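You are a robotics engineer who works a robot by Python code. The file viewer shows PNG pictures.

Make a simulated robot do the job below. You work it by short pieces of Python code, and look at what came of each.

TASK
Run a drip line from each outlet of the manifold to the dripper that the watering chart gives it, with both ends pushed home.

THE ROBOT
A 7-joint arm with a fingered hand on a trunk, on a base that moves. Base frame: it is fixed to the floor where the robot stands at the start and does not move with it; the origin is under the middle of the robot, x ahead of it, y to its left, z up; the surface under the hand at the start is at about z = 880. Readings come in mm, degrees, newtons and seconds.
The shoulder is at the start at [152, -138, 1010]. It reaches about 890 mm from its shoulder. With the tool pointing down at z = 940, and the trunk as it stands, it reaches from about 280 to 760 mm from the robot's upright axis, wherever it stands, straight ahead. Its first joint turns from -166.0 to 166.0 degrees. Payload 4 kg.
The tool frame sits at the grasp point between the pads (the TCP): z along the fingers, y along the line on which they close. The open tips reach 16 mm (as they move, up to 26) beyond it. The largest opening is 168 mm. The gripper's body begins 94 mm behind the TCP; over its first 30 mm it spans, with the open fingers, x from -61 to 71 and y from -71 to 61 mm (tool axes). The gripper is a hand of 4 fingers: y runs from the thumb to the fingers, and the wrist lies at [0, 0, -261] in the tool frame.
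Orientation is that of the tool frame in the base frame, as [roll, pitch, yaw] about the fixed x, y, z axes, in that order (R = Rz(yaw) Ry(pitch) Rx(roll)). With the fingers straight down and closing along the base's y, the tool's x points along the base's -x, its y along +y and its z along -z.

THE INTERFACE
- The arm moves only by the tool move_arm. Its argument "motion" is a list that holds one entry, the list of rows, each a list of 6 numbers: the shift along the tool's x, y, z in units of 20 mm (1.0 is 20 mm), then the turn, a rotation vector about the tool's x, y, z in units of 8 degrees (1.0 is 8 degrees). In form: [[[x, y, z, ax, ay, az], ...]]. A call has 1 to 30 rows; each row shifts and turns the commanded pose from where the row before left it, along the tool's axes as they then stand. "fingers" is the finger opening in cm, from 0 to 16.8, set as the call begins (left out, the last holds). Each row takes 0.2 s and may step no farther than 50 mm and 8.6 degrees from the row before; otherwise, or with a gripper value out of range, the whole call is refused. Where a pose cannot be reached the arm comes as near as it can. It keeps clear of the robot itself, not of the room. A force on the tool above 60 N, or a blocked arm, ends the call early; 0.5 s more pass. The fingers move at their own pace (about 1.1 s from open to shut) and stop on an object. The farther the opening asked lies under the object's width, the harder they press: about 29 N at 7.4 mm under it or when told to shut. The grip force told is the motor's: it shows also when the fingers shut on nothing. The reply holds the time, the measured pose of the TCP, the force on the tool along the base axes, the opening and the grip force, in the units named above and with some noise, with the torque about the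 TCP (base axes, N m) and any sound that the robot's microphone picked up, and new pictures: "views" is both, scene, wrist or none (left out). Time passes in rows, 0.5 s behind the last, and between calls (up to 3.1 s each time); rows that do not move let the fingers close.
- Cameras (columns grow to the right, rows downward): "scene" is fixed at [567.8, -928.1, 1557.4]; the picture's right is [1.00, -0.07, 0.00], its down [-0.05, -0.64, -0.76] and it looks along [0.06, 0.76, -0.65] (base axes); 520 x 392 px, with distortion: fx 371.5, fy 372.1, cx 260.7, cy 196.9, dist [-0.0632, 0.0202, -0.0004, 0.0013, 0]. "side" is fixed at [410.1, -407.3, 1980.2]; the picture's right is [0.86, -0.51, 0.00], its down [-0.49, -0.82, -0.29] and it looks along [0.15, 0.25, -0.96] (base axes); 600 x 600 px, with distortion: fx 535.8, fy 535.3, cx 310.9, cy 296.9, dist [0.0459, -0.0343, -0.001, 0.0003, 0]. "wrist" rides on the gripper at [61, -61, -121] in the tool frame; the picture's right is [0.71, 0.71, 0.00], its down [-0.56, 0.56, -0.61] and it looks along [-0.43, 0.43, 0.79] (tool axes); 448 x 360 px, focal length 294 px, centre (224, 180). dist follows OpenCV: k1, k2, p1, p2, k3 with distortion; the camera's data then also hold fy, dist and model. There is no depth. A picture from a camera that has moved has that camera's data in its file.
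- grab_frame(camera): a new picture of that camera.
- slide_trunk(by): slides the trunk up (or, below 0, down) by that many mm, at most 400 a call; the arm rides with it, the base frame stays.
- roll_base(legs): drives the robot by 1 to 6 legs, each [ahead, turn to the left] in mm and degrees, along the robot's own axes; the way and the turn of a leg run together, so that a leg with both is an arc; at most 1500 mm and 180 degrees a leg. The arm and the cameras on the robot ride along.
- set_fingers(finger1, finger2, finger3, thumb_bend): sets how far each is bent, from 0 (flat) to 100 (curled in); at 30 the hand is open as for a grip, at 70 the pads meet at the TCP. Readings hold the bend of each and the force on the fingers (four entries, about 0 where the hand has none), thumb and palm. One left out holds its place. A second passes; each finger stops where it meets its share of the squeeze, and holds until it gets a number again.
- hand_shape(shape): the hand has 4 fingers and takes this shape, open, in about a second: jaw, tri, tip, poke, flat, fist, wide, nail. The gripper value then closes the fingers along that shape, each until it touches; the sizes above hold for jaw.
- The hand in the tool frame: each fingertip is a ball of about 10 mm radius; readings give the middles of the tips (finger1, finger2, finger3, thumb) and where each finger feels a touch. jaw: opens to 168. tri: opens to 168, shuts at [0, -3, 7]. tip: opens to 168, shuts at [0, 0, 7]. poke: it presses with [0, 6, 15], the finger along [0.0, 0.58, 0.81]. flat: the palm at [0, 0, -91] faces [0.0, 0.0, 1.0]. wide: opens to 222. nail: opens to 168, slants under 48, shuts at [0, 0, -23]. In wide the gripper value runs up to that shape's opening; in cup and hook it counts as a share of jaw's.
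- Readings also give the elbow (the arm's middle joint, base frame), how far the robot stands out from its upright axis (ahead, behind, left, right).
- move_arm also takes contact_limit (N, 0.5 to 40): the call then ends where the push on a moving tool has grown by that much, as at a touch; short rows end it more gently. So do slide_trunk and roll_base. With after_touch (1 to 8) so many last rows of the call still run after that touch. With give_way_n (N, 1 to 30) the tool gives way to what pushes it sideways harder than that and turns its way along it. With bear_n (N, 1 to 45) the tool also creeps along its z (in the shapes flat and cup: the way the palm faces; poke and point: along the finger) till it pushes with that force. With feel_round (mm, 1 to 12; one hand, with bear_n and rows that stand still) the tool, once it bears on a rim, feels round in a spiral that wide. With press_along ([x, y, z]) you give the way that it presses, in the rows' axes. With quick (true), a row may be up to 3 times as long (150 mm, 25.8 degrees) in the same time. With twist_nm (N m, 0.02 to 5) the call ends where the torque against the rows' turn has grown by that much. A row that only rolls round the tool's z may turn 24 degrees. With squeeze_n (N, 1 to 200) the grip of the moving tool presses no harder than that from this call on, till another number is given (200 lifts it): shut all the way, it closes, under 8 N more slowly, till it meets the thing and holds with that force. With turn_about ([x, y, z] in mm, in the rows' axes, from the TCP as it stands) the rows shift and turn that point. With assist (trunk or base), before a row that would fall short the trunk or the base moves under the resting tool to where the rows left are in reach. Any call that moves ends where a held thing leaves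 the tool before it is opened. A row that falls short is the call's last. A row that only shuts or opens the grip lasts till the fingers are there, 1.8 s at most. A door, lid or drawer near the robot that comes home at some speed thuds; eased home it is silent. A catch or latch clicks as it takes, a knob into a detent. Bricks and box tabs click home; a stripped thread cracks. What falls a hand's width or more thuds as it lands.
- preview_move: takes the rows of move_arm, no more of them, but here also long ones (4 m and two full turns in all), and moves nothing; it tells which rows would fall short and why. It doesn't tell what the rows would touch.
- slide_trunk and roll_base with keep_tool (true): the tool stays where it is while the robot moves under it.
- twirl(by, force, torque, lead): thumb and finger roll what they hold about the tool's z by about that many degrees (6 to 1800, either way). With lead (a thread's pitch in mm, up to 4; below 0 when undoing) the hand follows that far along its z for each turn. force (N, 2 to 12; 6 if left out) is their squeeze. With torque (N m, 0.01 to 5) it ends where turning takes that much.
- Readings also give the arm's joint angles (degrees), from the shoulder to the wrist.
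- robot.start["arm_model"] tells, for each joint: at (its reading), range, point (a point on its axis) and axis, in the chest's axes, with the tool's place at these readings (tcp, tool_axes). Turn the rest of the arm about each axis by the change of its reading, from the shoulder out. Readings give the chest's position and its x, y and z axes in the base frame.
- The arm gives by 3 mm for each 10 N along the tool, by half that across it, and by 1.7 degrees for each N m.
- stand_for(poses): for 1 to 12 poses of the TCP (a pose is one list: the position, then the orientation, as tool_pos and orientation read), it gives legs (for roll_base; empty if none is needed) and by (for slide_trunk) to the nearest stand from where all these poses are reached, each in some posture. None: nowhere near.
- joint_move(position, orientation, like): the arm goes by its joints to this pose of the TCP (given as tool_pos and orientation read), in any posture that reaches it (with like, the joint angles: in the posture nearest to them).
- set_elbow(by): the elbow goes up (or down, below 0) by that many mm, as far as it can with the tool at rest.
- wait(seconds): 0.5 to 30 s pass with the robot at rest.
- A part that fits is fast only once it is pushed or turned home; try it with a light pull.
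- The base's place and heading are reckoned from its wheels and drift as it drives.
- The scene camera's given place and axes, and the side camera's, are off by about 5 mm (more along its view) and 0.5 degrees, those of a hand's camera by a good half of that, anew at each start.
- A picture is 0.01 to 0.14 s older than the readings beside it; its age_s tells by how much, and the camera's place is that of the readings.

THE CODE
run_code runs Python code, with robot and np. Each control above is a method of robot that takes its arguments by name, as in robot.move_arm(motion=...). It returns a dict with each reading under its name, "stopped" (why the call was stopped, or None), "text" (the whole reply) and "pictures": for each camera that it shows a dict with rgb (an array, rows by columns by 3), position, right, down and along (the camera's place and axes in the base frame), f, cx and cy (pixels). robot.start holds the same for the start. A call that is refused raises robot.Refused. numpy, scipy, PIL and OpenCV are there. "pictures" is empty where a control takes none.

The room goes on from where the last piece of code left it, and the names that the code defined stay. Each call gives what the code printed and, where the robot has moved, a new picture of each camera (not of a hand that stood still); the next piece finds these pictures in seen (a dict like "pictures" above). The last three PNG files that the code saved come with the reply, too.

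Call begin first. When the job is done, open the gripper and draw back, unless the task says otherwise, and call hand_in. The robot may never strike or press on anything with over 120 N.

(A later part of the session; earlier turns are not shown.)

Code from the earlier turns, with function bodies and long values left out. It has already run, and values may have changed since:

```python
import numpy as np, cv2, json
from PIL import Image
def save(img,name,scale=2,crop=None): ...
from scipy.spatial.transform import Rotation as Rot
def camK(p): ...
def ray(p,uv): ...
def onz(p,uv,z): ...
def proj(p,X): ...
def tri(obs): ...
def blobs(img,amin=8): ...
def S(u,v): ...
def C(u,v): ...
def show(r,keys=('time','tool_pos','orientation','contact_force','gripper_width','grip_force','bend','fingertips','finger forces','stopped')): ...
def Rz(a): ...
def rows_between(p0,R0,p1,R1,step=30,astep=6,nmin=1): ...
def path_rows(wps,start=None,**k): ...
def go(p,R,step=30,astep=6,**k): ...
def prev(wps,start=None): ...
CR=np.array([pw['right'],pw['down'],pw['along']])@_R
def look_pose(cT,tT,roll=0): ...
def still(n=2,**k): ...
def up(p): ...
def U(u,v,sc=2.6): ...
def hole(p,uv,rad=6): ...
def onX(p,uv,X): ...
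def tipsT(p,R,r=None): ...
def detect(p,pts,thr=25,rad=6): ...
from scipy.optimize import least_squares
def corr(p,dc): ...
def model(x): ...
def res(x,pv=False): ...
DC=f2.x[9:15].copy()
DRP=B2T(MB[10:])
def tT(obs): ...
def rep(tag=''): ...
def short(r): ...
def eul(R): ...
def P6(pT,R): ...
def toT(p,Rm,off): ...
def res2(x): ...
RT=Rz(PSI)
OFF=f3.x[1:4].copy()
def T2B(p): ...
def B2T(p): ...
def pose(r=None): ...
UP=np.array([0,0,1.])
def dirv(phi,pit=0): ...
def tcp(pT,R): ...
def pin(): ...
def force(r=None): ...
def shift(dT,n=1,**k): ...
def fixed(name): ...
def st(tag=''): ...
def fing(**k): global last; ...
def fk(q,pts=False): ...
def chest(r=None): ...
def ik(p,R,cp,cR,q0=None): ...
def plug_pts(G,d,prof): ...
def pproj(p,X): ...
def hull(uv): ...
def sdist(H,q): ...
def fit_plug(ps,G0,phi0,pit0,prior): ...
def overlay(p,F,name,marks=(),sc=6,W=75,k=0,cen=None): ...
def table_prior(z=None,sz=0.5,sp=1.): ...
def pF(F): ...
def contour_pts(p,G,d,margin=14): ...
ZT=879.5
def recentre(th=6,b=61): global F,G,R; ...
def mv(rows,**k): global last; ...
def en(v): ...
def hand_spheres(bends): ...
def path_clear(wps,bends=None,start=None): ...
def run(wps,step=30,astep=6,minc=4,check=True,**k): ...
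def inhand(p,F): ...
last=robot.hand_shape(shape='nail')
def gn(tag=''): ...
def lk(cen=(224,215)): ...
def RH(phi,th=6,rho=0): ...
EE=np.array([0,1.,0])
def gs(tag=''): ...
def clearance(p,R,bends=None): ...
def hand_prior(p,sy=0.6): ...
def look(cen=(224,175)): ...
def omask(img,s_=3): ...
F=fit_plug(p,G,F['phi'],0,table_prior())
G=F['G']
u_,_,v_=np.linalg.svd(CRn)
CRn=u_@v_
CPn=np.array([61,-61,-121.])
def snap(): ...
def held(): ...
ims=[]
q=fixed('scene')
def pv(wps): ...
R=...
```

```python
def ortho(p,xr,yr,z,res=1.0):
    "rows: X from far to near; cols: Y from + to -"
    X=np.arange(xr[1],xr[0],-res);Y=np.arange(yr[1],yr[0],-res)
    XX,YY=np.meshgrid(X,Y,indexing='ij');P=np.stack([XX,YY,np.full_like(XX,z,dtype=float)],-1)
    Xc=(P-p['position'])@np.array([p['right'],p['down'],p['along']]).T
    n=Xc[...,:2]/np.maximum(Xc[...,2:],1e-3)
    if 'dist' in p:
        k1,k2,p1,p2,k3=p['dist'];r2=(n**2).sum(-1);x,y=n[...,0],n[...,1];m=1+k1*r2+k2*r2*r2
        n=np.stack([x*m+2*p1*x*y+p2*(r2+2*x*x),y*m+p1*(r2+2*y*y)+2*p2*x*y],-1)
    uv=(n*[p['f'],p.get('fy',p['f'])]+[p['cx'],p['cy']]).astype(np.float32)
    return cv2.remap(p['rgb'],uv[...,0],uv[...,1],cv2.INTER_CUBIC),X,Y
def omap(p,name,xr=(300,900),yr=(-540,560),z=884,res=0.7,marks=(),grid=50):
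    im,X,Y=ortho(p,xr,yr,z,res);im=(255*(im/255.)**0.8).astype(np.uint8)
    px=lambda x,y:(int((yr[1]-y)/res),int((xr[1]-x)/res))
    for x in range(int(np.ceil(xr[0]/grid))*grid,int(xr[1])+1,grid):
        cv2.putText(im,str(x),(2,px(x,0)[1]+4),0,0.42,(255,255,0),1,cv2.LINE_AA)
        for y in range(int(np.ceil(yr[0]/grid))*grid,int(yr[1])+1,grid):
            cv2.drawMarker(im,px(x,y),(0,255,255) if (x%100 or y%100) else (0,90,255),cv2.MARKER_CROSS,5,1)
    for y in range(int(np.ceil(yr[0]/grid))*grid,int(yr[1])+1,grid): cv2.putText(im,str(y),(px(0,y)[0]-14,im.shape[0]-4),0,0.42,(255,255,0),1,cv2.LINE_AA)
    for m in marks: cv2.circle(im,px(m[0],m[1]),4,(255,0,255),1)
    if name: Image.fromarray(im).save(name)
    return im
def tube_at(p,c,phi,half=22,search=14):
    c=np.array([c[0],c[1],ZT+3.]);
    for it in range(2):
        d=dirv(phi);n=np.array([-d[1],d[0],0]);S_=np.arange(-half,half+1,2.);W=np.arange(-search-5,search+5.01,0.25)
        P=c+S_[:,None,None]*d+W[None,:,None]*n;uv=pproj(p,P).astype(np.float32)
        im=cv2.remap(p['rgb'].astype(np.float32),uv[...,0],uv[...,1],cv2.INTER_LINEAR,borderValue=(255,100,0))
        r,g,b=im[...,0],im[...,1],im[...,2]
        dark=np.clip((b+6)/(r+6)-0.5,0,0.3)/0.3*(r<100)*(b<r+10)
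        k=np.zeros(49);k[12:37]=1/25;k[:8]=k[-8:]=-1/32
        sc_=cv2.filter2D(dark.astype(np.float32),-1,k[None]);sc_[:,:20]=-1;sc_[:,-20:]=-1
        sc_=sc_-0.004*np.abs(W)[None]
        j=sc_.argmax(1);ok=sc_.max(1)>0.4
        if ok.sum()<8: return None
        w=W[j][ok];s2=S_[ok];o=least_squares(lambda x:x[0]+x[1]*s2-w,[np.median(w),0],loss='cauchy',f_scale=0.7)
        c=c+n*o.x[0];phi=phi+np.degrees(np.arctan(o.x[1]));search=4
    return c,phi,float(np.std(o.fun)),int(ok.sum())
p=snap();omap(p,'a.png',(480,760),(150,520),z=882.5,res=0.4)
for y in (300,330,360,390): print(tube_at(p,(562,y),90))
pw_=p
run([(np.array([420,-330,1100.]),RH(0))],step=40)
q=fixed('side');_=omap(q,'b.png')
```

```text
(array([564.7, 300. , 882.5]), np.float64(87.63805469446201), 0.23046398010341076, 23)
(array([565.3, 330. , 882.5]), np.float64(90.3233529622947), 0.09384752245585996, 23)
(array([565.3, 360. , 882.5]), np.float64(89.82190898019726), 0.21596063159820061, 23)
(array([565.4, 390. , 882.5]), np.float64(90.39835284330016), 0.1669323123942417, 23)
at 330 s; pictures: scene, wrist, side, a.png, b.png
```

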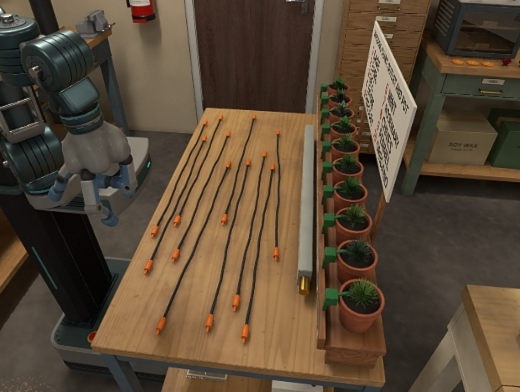

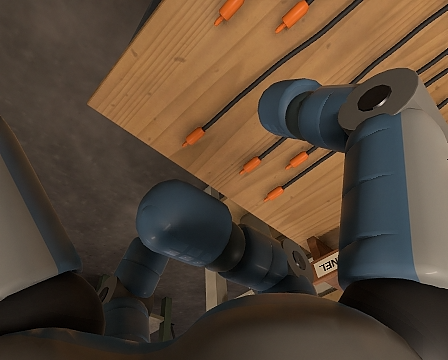

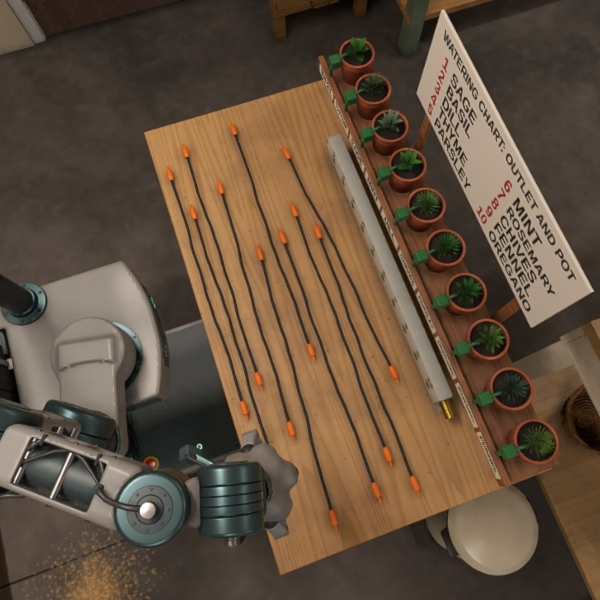

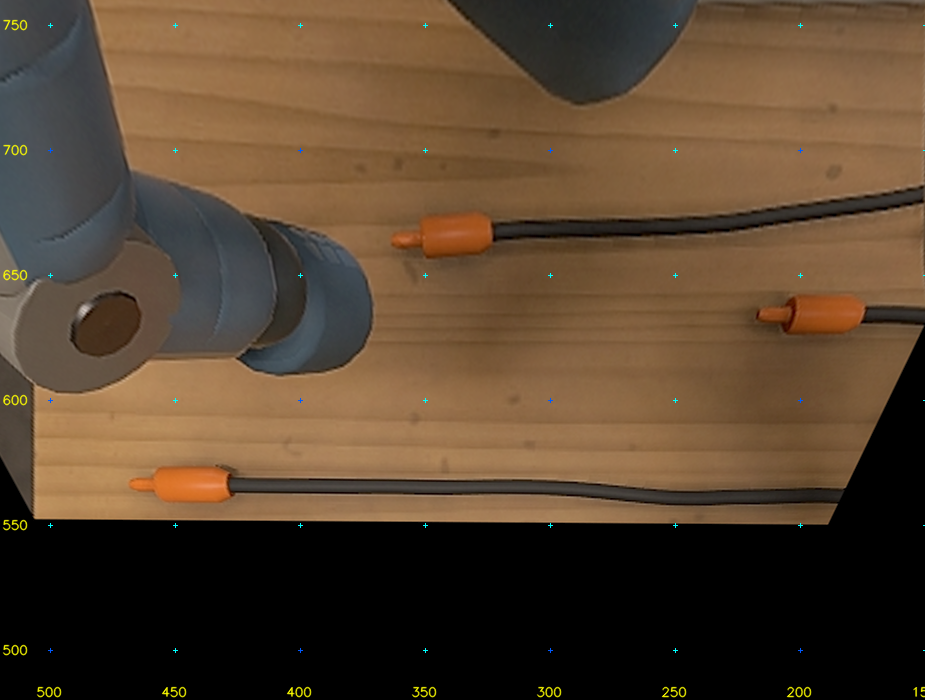

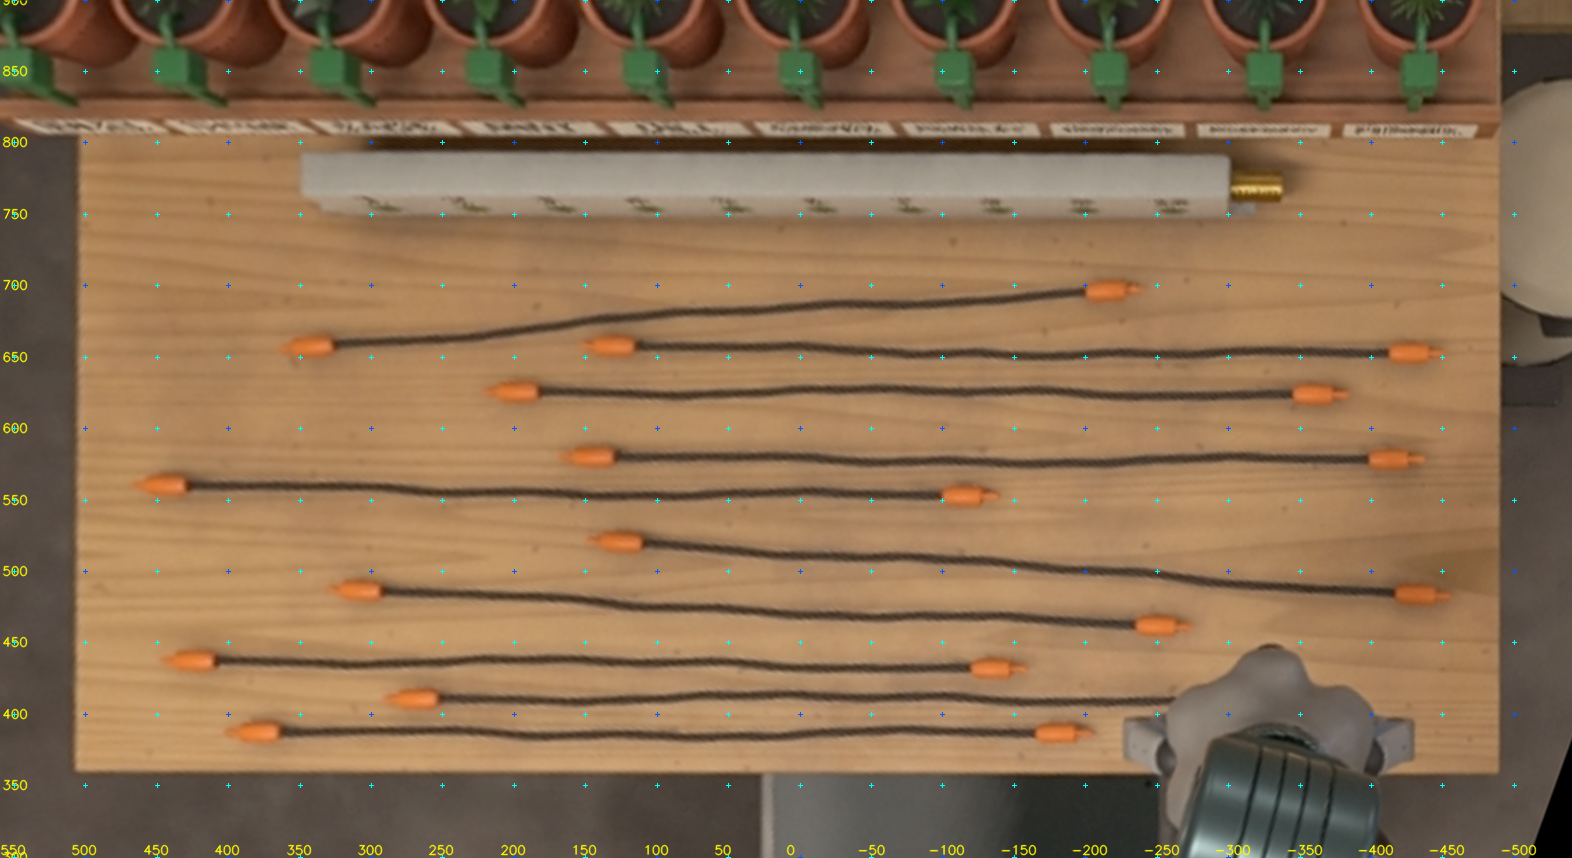

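```python
def heading():
    d=pose()[1]@EE;return float(np.degrees(np.arctan2(d[1],d[0])))
def locate(G0,phi0,th=6,h=60,sg=0):
    global G,F,R
    G=np.array([G0[0],G0[1],ZT+7]);R=RH(phi0,th)
    run([(G+[0,0,h],R)],step=25)
    p=snap();F=fit_plug(p,G,phi0,0,table_prior(sz=1.5,sp=2));pF(F)
    if F['rms']>0.75 or np.linalg.norm(F['G']-G)>22: overlay(p,F,'a.png');raise RuntimeError('plug fit')
    G=F['G'];R=RH(F['phi'],th);run([(G+[0,0,24],R)],step=15)
    fing(finger1=64,finger3=64)
    p=snap();F=fit_plug(p,G,F['phi'],0,table_prior(sz=1,sp=2));pF(F);G=F['G'];R=RH(F['phi'],th)
    ims.append(overlay(p,F,None,sc=4,W=60))
    if F['rms']>0.75: raise RuntimeError('plug fit')
def pinch(back=0):
    g=G-dirv(F['phi'])*back
    run([(np.r_[g[:2],896],R)],step=8,check=False);shift([0,0,-8],n=8,contact_limit=1.5);gs('down')
    if pin()[2]>893.5: raise RuntimeError('landed high')
    shift([0,0,0.6],squeeze_n=16)
    fing(finger1=70,finger3=70);still(2);gs('shut')
ims=[]
run([(np.array([600,200,1020.]),RH(60))],step=40)
locate((661,335),98);pinch()
shift([0,0,5],n=3);gs('lift');shift([0,0,7],n=2);gs('lift');look()
Image.fromarray(np.hstack(ims)).save('a.png')
```

```text
G [663.5 335.4 885.4] phi 95.2 pit -0.5 rms 0.33 n 151
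G [661.7 336.6 886.2] phi 94.8 pit -0.3 rms 0.52 n 167
down pin [661.5 336.8 890.7] F [ 0.6 -0.4  0.5] b [64.0, 64.0] ff [0.4, 0.1] tips [21.3, 0.3, 7.4] [-21.9, -0.8, 6.1] touch [[23.5, -6.5, 18.1], None, None, None] 
shut pin [661.6 336.2 893.4] F [-0.3 -0.2  2.8] b [68.0, 67.0] ff [5.4, 4.2] tips [12.7, 0.3, 8.4] [-13.9, 0.7, 8.8] touch [[3.9, 0.6, 11.1], None, [-6.7, 0.7, 11.2], None] 
lift pin [661.8 338.  898.5] F [-0.9  0.   1.9] b [70.0, 70.0] ff [1.5, 2.1] tips [7.5, -0.1, 6.4] [-9.9, 0.6, 6.1] touch [[1.4, 0.7, 10.5], None, [-3.9, -0.5, 11.6], None] 
STOPPED: stopped in row 2: the held thing left the tool; the commanded pose is now the measured one
lift pin [661.8 337.4 901.6] F [-0.1 -1.  -0.5] b [71.0, 70.0] ff [0.1, 0.0] tips [7.1, -0.1, 6.3] [-10.0, -0.8, 7.3] touch None 
    in hand: G [-3.2 -0.9 18.6] tip [22.6 -1.  10.8] yaw -0.2 pitch 16.7 rms 0.81
at 347 s; pictures: scene, wrist, side, a.png
```

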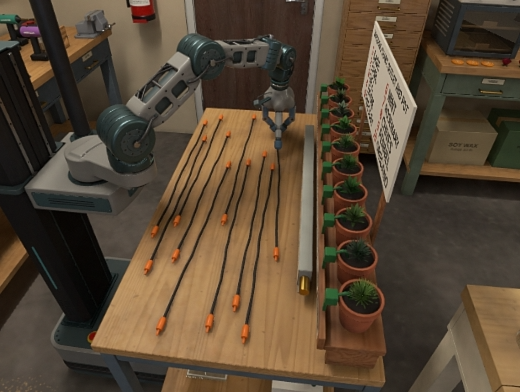

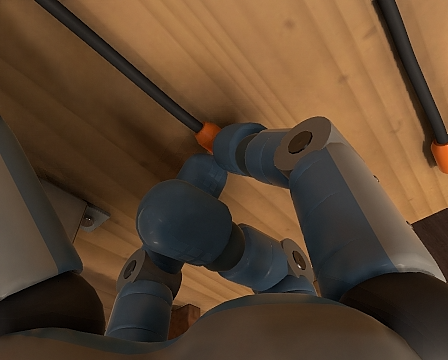

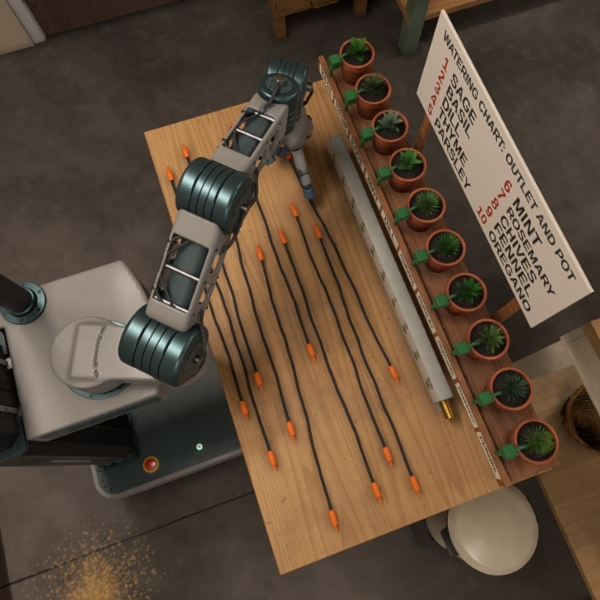

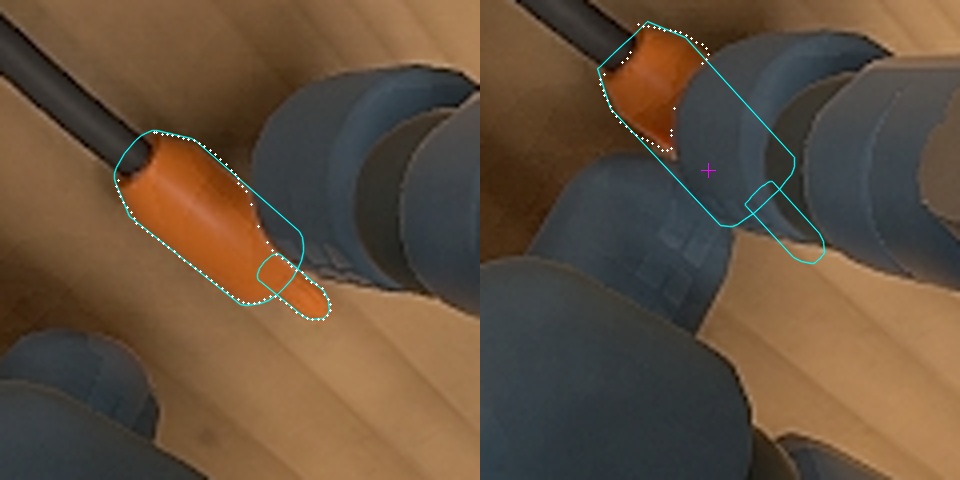

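```python
def beta():
    t=last['fingertips'];return round(float(np.hypot(t[0][0]-t[2][0],t[0][2]-t[2][2])),1)
def gs(tag=''):
    t=last['fingertips'];tc=last.get('touch')
    print(tag,'pin',pin(),'F',force(),'b',last['bend'][0:3:2],'ff',last['finger forces'][0:3:2],'tips',t[0][::2],t[2][::2],'gap',beta(),'touch',[c for c in tc if c] if tc else None,last.get('sound') or '')
ims=[]
still(1,squeeze_n=200);fing(finger1=60,finger3=60)
locate(G,F['phi'],h=35)
run([(np.r_[G[:2],896],R)],step=8,check=False);shift([0,0,-8],n=8,contact_limit=1.5);gs('down')
shift([0,0,0.5],squeeze_n=6)
fing(finger1=100,finger3=100);gs('set')
for i in range(4): still(2);gs()
look()
Image.fromarray(np.hstack(ims)).save('a.png')
```

```text
G [663.4 336.2 885.3] phi 95.7 pit -0.5 rms 0.29 n 171
G [662.4 335.7 886.2] phi 95.4 pit -0.3 rms 0.41 n 162
down pin [662.6 335.3 891. ] F [ 0.4 -0.8  2.1] b [64.0, 64.0] ff [0.0, 2.3] tips [21.1, 7.5] [-22.0, 7.0] gap 43.1 touch [[-23.5, -6.4, 17.6]] 
set pin [661.8 334.8 891.7] F [0.  0.  0.4] b [70.0, 70.0] ff [0.3, 0.3] tips [11.6, 1.4] [-11.7, 2.8] gap 23.3 touch [[5.0, -0.8, 8.1], [-6.1, -1.0, 8.8]] 
 pin [661.8 334.8 892.1] F [-0.1  0.1  0.7] b [72.0, 71.0] ff [1.3, 1.5] tips [8.8, -0.3] [-10.3, 1.3] gap 19.2 touch [[3.4, -1.0, 5.6], [-4.9, -1.0, 6.4]] 
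 pin [661.8 334.8 892.1] F [ 0.  -0.   1.6] b [72.0, 71.0] ff [1.0, 1.3] tips [8.8, -0.3] [-10.3, 1.3] gap 19.2 touch [[3.6, -0.9, 5.5], [-4.4, -0.5, 6.9]] 
 pin [661.8 334.8 892. ] F [0.5 0.2 1.4] b [72.0, 71.0] ff [1.0, 1.3] tips [8.8, -0.3] [-10.3, 1.3] gap 19.2 touch [[4.3, -0.7, 6.3], [-4.5, -1.4, 7.8]] 
 pin [661.8 334.8 892. ] F [ 0.1 -0.1  1.1] b [72.0, 71.0] ff [1.0, 1.3] tips [8.8, -0.3] [-10.3, 1.3] gap 19.2 touch [[4.8, -1.1, 6.2], [-3.5, -1.2, 7.4]] 
    in hand: G [-0.2 -0.7  9.7] tip [25.4 -0.4  1.1] yaw 0.6 pitch 18.6 rms 0.87
at 358 s; pictures: scene, wrist, side, a.png
```

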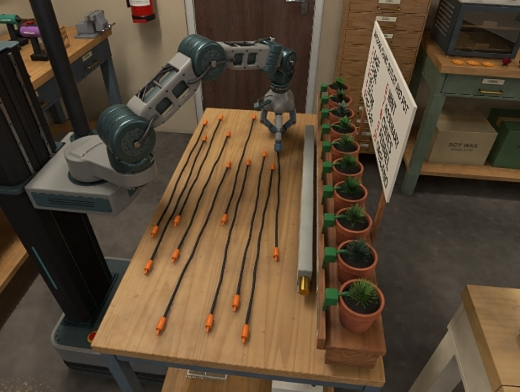

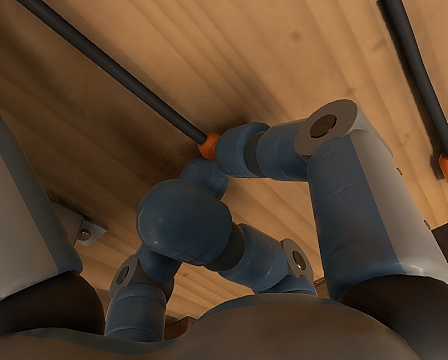

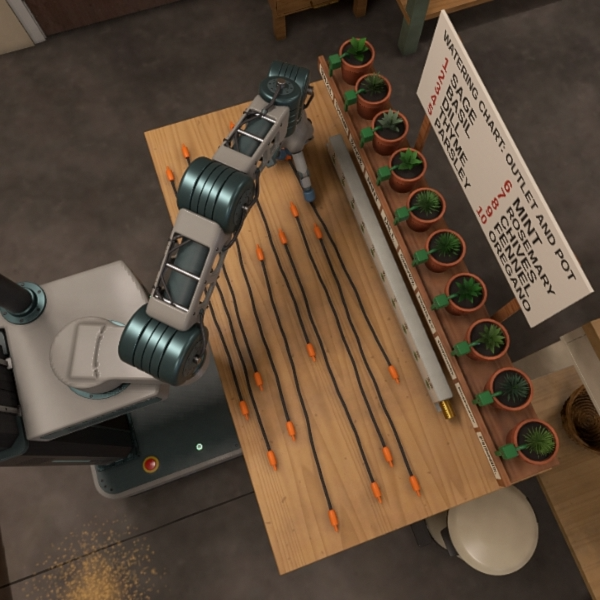

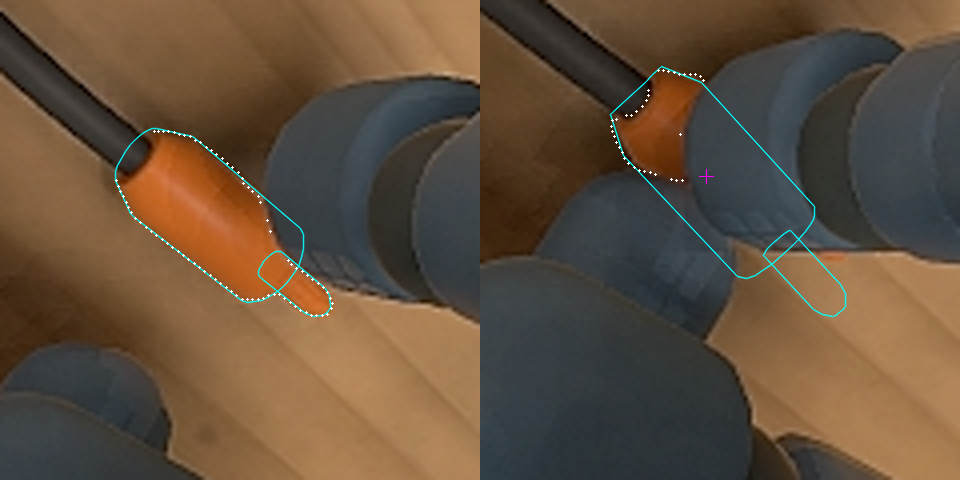

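```python
ims=[]
for i in range(6):
    shift([0,0,-1.5],n=1);gs()
    tc=last.get('touch')
    if force()[2]>12 or (tc and tc[3]): break
look()
Image.fromarray(np.hstack(ims)).save('a.png')
```

```text
pin [662.  335.  891.3] F [-0.1 -0.2  2.8] b [72.0, 71.0] ff [2.1, 2.5] tips [8.8, -0.3] [-10.3, 1.3] gap 19.2 touch [[3.1, -1.8, 5.1], [-2.9, -1.7, 6.2]] 
 pin [661.5 336.5 890.8] F [0.4 0.1 5.4] b [72.0, 71.0] ff [3.9, 3.7] tips [8.8, -0.3] [-10.3, 1.3] gap 19.2 touch [[3.8, -1.1, 4.8], [-4.3, -0.1, 5.1]] 
 pin [661.6 336.6 890.5] F [ 0.4 -0.6  8. ] b [72.0, 71.0] ff [5.4, 4.5] tips [8.8, -0.3] [-9.0, 0.5] gap 17.8 touch [[4.3, -1.2, 5.9], [-3.5, -0.7, 6.6]] 
 pin [661.5 336.4 890.4] F [-0.7 -1.5 10.1] b [72.0, 71.0] ff [6.9, 5.6] tips [8.4, -1.2] [-10.2, 0.7] gap 18.7 touch [[5.1, -0.8, 6.7], [-4.5, -0.7, 5.9]] 
 pin [661.6 336.5 890.2] F [-0.6 -1.5 12.4] b [72.0, 71.0] ff [8.1, 6.3] tips [8.4, -1.2] [-8.5, 1.1] gap 17.1 touch [[4.5, 0.3, 5.5], [-5.2, -1.4, 6.8]] 
    in hand: G [-0.3 -0.1  7.6] tip [25.3  0.2 -1.1] yaw 0.6 pitch 18.8 rms 0.85
at 360 s; pictures: scene, wrist, side, a.png
```

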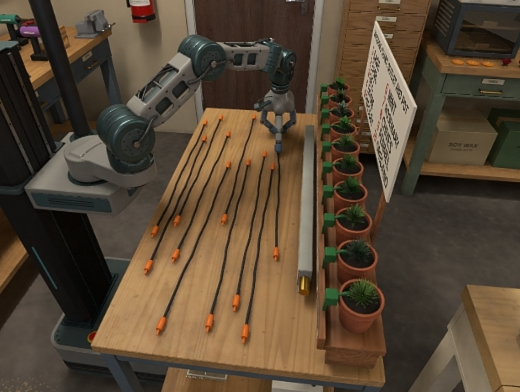

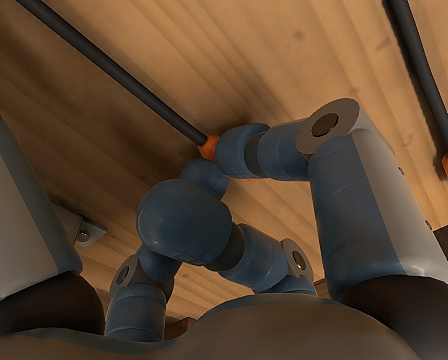

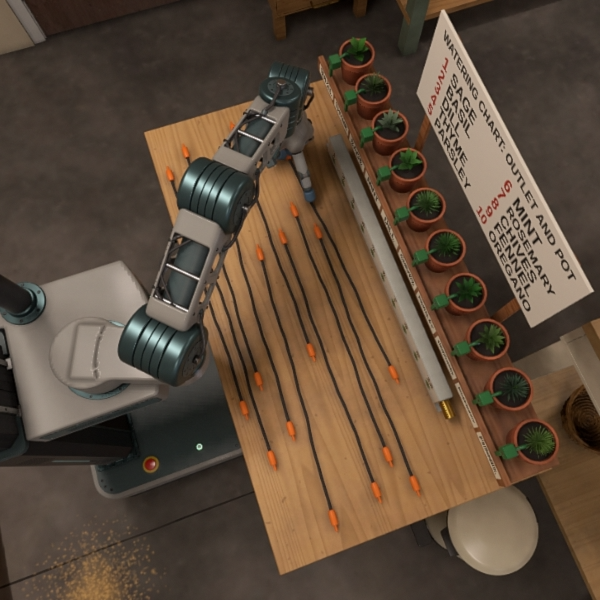

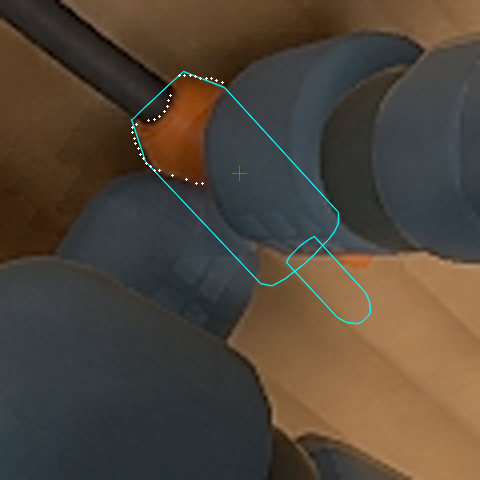

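```python
ims=[]
shift([0,0,10],n=2,squeeze_n=200);fing(finger1=60,finger3=60)
locate(G,F['phi'],h=35,th=4)
run([(np.r_[G[:2],896],R)],step=8,check=False);shift([0,0,-8],n=8,contact_limit=1.5);gs('down')
shift([0,0,0.3],squeeze_n=14)
fing(finger1=67,finger3=67);gs('67')
fing(finger1=68,finger3=68);gs('68')
still(3,bear_n=3);gs('bear');look()
still(1,squeeze_n=22)
fing(finger1=100,finger3=100);gs('set')
for i in range(2): still(2);gs()
look()
Image.fromarray(np.hstack(ims)).save('a.png')
```

```text
G [660.5 336.5 885.1] phi 96.1 pit -0.3 rms 0.32 n 171
G [661.6 335.7 886. ] phi 95.9 pit -0.5 rms 0.45 n 171
down pin [661.8 336.7 891.2] F [-0.1  0.7  0.3] b [64.0, 64.0] ff [0.2, 0.1] tips [21.7, 7.1] [-21.9, 7.0] gap 43.6 touch None 
67 pin [661.9 336.7 891.2] F [-0.2 -0.   0.2] b [67.0, 67.0] ff [0.5, 0.0] tips [15.6, 7.5] [-16.4, 6.9] gap 32.0 touch [[15.4, -5.2, 16.9]] 
68 pin [661.9 336.8 891.3] F [ 0.1 -0.   0.6] b [68.0, 68.0] ff [1.4, 1.5] tips [14.1, 6.6] [-14.5, 6.6] gap 28.6 touch [[5.8, -1.1, 8.8], [-5.4, 0.2, 7.5]] 
bear pin [662.7 336.6 892.2] F [ 0.3 -0.3  2.6] b [68.0, 68.0] ff [1.4, 2.9] tips [14.1, 6.6] [-14.5, 6.6] gap 28.6 touch [[9.1, -2.0, 12.0], [-10.2, -2.7, 13.7]] 
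    in hand: G [-0.7 -0.8 10.9] tip [26.3 -0.7 12.6] yaw 0.3 pitch -3.5 rms 0.68
STOPPED: stopped in row 1: the held thing left the tool; the commanded pose is now the measured one
set pin [662.2 336.8 891.2] F [0.1 0.2 2.3] b [69.0, 68.0] ff [8.4, 7.4] tips [11.6, 6.4] [-14.0, 7.3] gap 25.6 touch [[6.0, -0.8, 10.4], [-7.8, 0.2, 8.2]] 
 pin [662.2 336.8 891.2] F [0.7 0.5 2.1] b [69.0, 68.0] ff [8.3, 7.4] tips [11.6, 6.4] [-14.0, 7.3] gap 25.6 touch [[6.1, -1.1, 10.9], [-6.6, -0.3, 9.6]] 
 pin [662.2 336.8 891.2] F [0.9 0.4 2.2] b [69.0, 68.0] ff [8.3, 7.4] tips [11.6, 6.4] [-14.0, 7.3] gap 25.6 touch [[5.9, -1.1, 10.8], [-6.6, 0.2, 9.5]] 
    in hand: G [-0.9 -1.1 10.9] tip [26.1 -1.1 12.5] yaw 0.1 pitch -3.4 rms 0.85
at 375 s; pictures: scene, wrist, side, a.png
```

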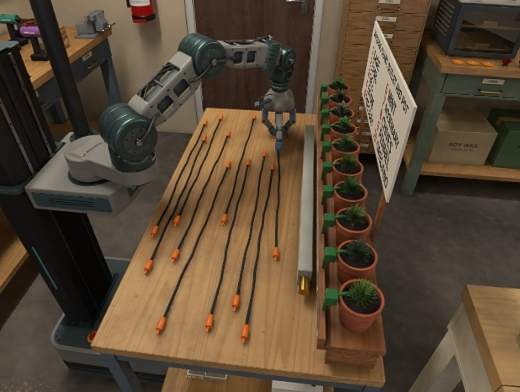

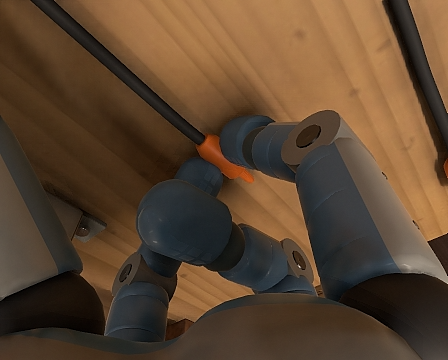

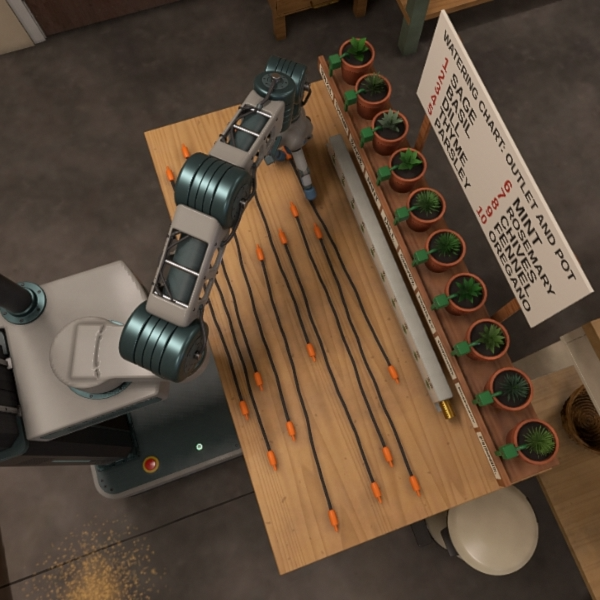

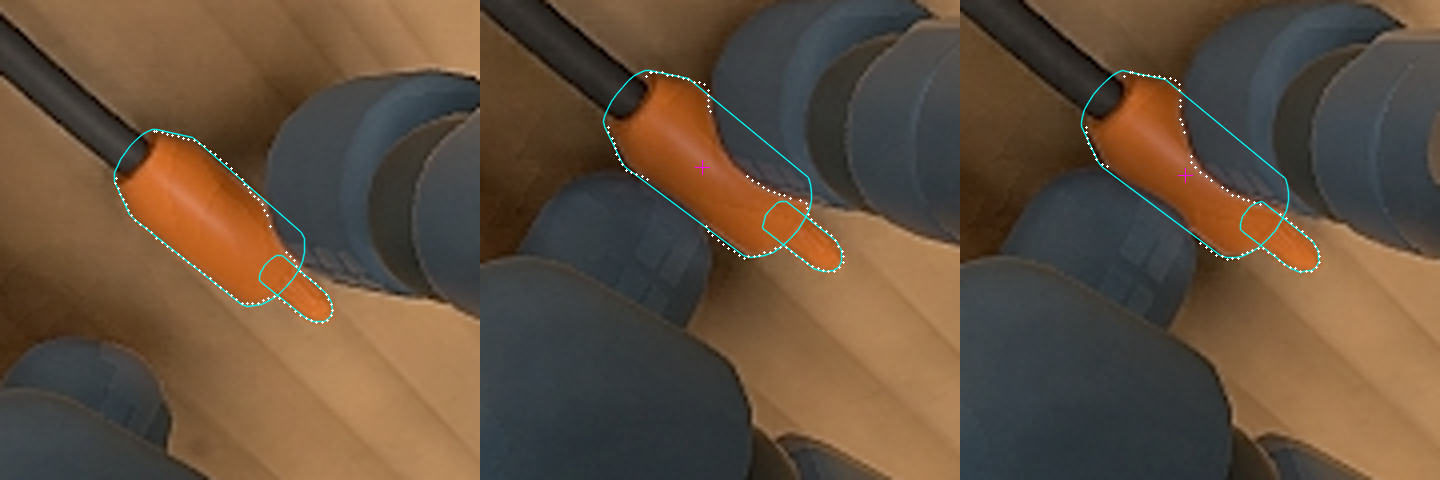

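```python
ims=[]
shift([0,0,4],n=3);gs('lift');shift([0,0,8],n=2);gs('lift');look()
if held():
    still(1,squeeze_n=200);fing(finger1=100,finger3=100);gs('max');still(3);gs();look()
Image.fromarray(np.hstack(ims)).save('a.png')
```

```text
lift pin [661.3 336.  894.4] F [-0.4  0.1 -0.2] b [69.0, 68.0] ff [6.6, 6.5] tips [11.6, 6.4] [-14.0, 7.3] gap 25.6 touch [[4.2, 0.2, 9.4], [-7.0, -0.1, 8.7]] 
lift pin [662.7 336.1 902.8] F [ 0.3 -0.1 -1.6] b [69.0, 68.0] ff [6.6, 6.5] tips [11.6, 6.4] [-14.0, 7.3] gap 25.6 touch [[5.0, 0.4, 9.4], [-6.9, 0.0, 9.2]] 
    in hand: G [-0.9 -1.1 11.8] tip [26.  -1.  12.5] yaw 0.3 pitch -1.6 rms 0.77
max pin [662.6 336.1 902.4] F [ 0.1 -0.2 -0. ] b [69.0, 68.0] ff [8.3, 8.3] tips [11.6, 6.4] [-13.2, 7.1] gap 24.8 touch [[5.2, -1.4, 8.9], [-7.3, 0.7, 9.2]] 
 pin [662.6 336.1 902.4] F [-0.1 -0.2 -0.2] b [69.0, 68.0] ff [8.3, 8.4] tips [11.6, 6.4] [-13.2, 7.1] gap 24.8 touch [[4.2, -0.3, 9.1], [-7.0, -0.7, 8.3]] 
    in hand: G [-1.2 -0.9 11. ] tip [25.8 -0.9 12.2] yaw -0.1 pitch -2.5 rms 0.79
at 379 s; pictures: scene, wrist, side, a.png
```

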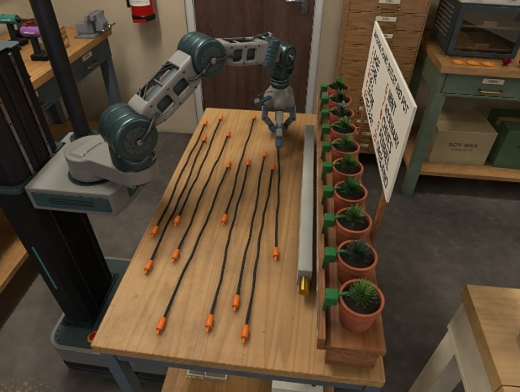

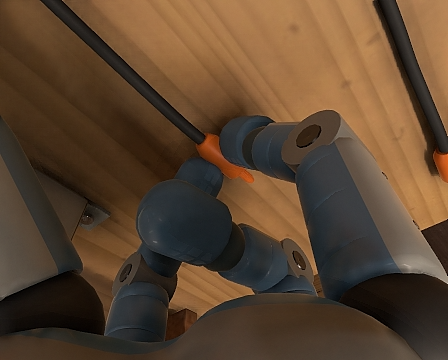

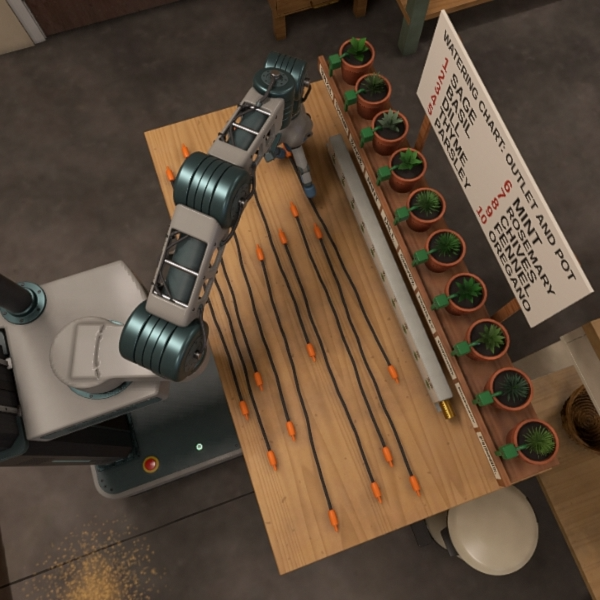

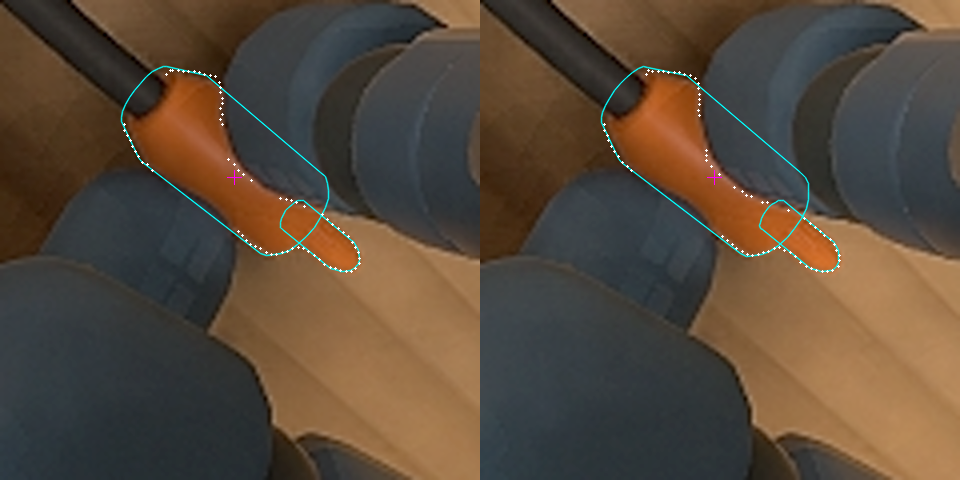

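```python
ims=[]
R=RH(90,4)
run([(np.array([566.3,365,904.]),R)],step=8,astep=3);gs('over');look()
for i in range(8):
    shift([0,0,-2 if i<3 else -1.5],n=2);gs()
    tc=last.get('touch')
    if not held() or force()[2]>14: break
look()
Image.fromarray(np.hstack(ims)).save('a.png')
```

```text
over pin [566.1 366.  903.6] F [ 0.6 -0.5 -0.7] b [69.0, 68.0] ff [7.6, 7.5] tips [10.2, 7.6] [-13.2, 7.1] gap 23.4 touch [[5.1, -0.2, 8.6], [-6.8, 0.3, 10.2]] 
    in hand: G [-2.1 -0.3 11.9] tip [23.6 -0.3  3.6] yaw -0.0 pitch 17.8 rms 0.71
 pin [567.  365.1 903.2] F [0.8 0.9 1.3] b [71.0, 71.0] ff [0.1, 0.0] tips [7.2, 5.6] [-8.0, 3.6] gap 15.3 touch None 
    in hand: G [-1.5 -0.3 12.9] tip [25.4 -0.3 11.6] yaw -0.0 pitch 2.7 rms 0.70
at 384 s; pictures: scene, wrist, side, a.png
```

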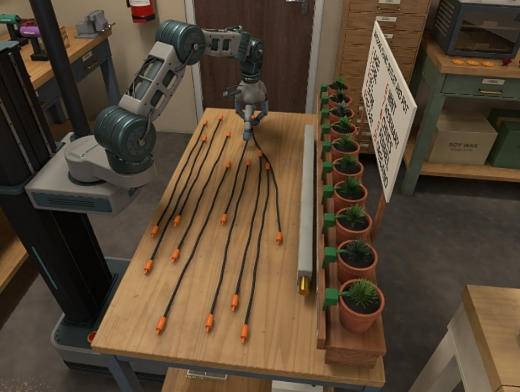

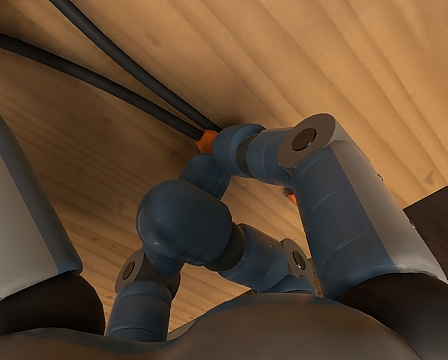

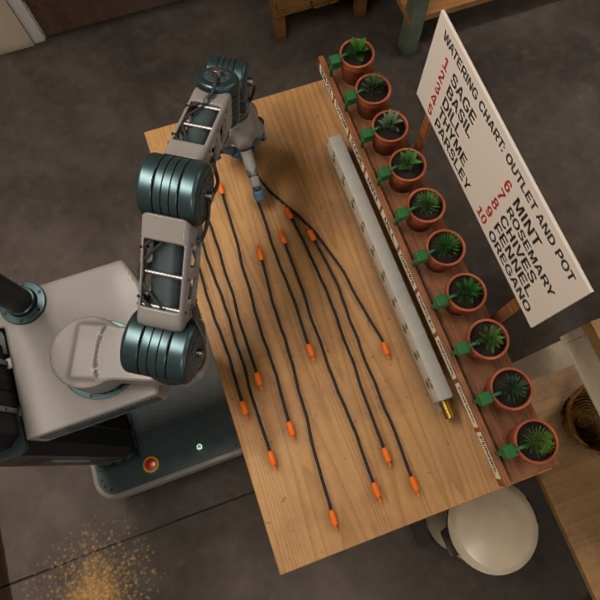

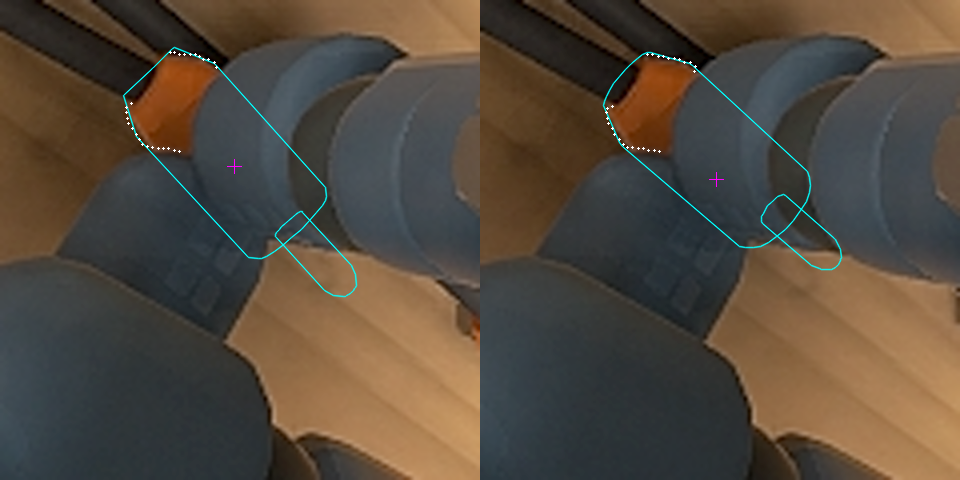

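```python
fing(finger1=62,finger3=62);shift([0,0,55],n=4)
p=snap();omap(p,'a.png',(480,700),(200,480),z=884,res=0.3,grid=25)
run([(np.array([480,420,1060.]),RH(60))],step=30)
q=fixed('side');_=omap(q,'b.png')
```

```text
at 388 s; pictures: scene, wrist, side, a.png, b.png
```

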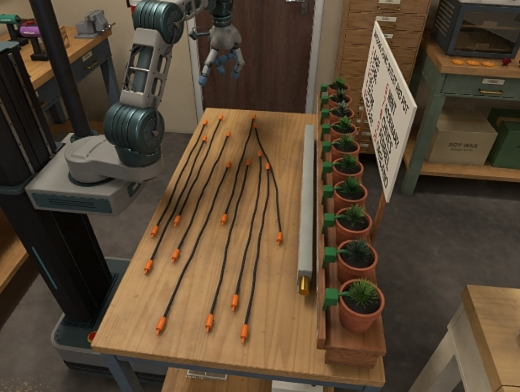

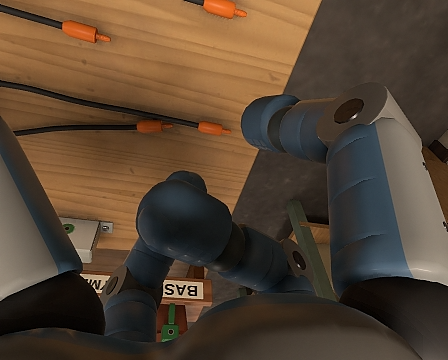

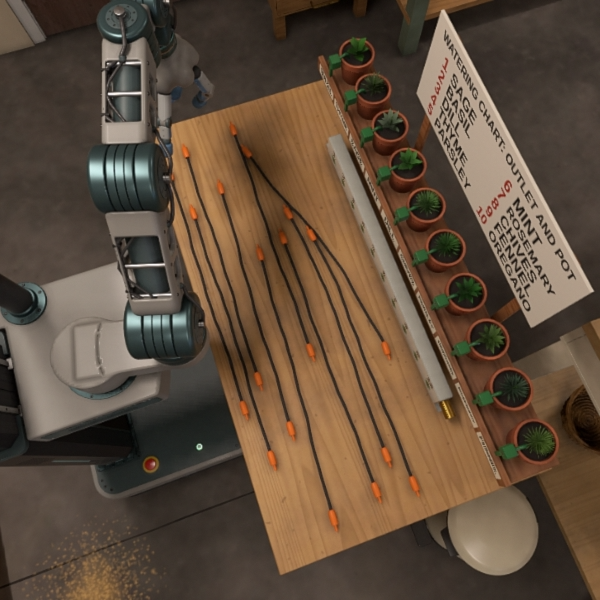

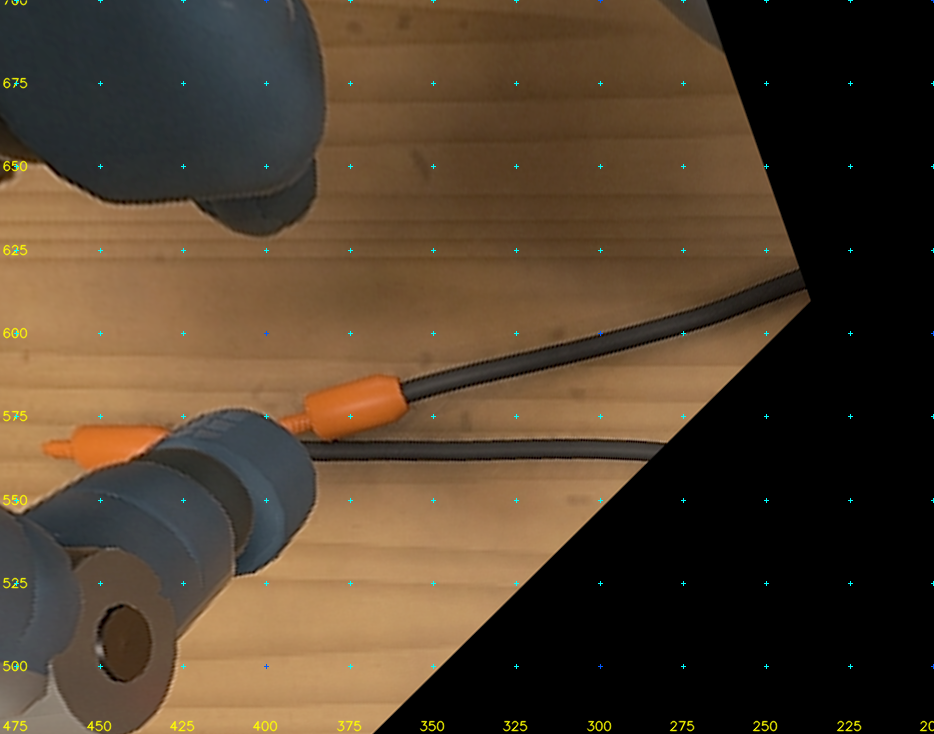

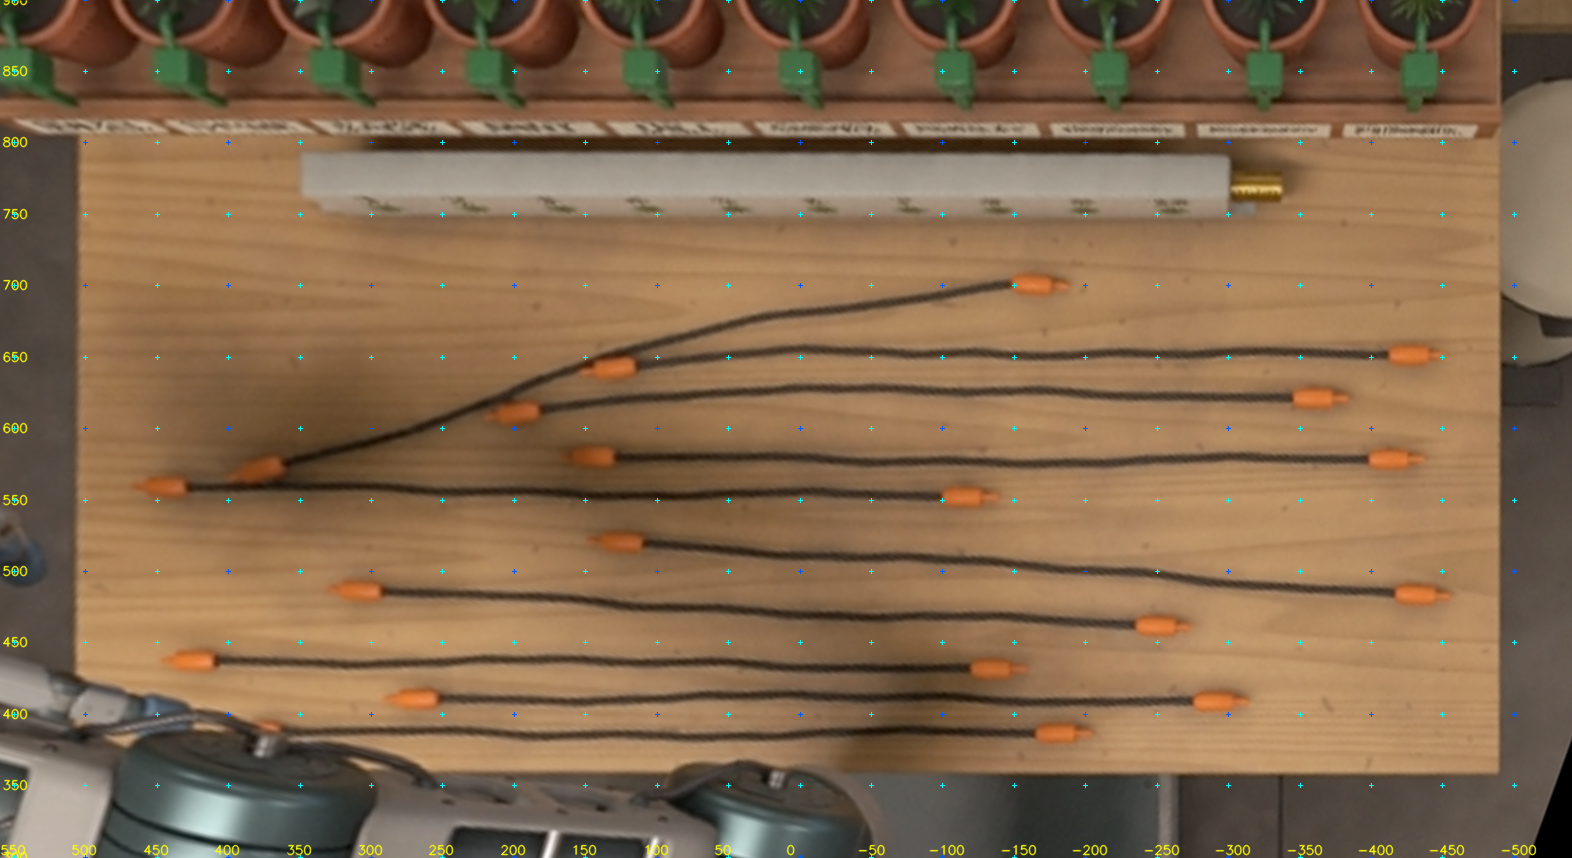

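```python
def pinch(back=0):
    g=G-dirv(F['phi'])*back
    run([(np.r_[g[:2],896],R)],step=8,check=False);shift([0,0,-8],n=8,contact_limit=1.5)
    if pin()[2]>893.5: gs('down');raise RuntimeError('landed high')
    shift([0,0,0.3],squeeze_n=14)
    fing(finger1=67,finger3=67);fing(finger1=68,finger3=68)
    still(3,bear_n=3);gs('bear')
    still(1,squeeze_n=200)
    fing(finger1=100,finger3=100);gs('shut')
ims=[]
run([(np.array([560,430,980.]),RH(90,4))],step=30)
locate((564,437),90,th=4);pinch()
shift([0,0,5],n=3);gs('lift');look()
Rr=pose()[1];v=Rr.T@UP/20
for k in range(2):
    mv([list(map(float,np.r_[v*sg*1.0,0,0,0])) for sg in [1,1,-1,-1]*5]);gs('wiggle');look()
    if not held(): break
Image.fromarray(np.hstack(ims[1:])).save('a.png')
```

```text
G [564.3 435.6 885.3] phi 89.5 pit -0.6 rms 0.42 n 139
G [564.7 437.9 886.2] phi 89.7 pit -0.5 rms 0.32 n 160
STOPPED: stopped in row 3: the held thing left the tool; the commanded pose is now the measured one
bear pin [566.5 436.9 892.2] F [-0.4 -0.   2.1] b [68.0, 67.0] ff [1.2, 0.7] tips [14.1, 7.9] [-14.9, 7.7] gap 29.0 touch [[5.9, 0.7, 11.3], [-7.0, 0.2, 10.2]] 
STOPPED: stopped in row 1: the held thing left the tool; the commanded pose is now the measured one
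shut pin [567.7 437.  891.9] F [0.1 0.2 1.5] b [67.0, 73.0] ff [8.4, 10.2] tips [15.0, 6.7] [-4.2, 1.3] gap 19.9 touch [[8.6, 0.2, 9.7], [-2.1, 0.0, 10.3]] 
lift pin [566.6 436.4 896. ] F [-0.8  0.3  0. ] b [67.0, 73.0] ff [7.9, 8.8] tips [15.0, 6.7] [-4.2, 1.3] gap 19.9 touch [[8.7, 0.0, 9.7], [-3.6, 0.3, 10.6]] 
    in hand: G [-1.6  5.1  6. ] tip [24.   5.4 -2.6] yaw 0.7 pitch 18.5 rms 1.06
wiggle pin [566.4 436.3 896. ] F [-0.   0.2  0.4] b [67.0, 73.0] ff [7.9, 8.7] tips [15.0, 6.7] [-4.2, 1.3] gap 19.9 touch [[9.0, -0.6, 10.4], [-3.4, -1.1, 11.0]] 
    in hand: G [-1.6  5.   8.6] tip [25.2  4.3 12.1] yaw -1.5 pitch -7.5 rms 0.70
wiggle pin [568.1 436.5 897.7] F [-0.4  1.9 -1. ] b [67.0, 73.0] ff [7.9, 8.8] tips [15.0, 6.7] [-4.2, 1.3] gap 19.9 touch [[9.1, -0.3, 9.3], [-2.0, -0.8, 11.5]] 
    in hand: G [-1.6  5.   8.8] tip [25.1  4.3 12.1] yaw -1.6 pitch -7.1 rms 0.74
at 412 s; pictures: scene, wrist, side, a.png
```

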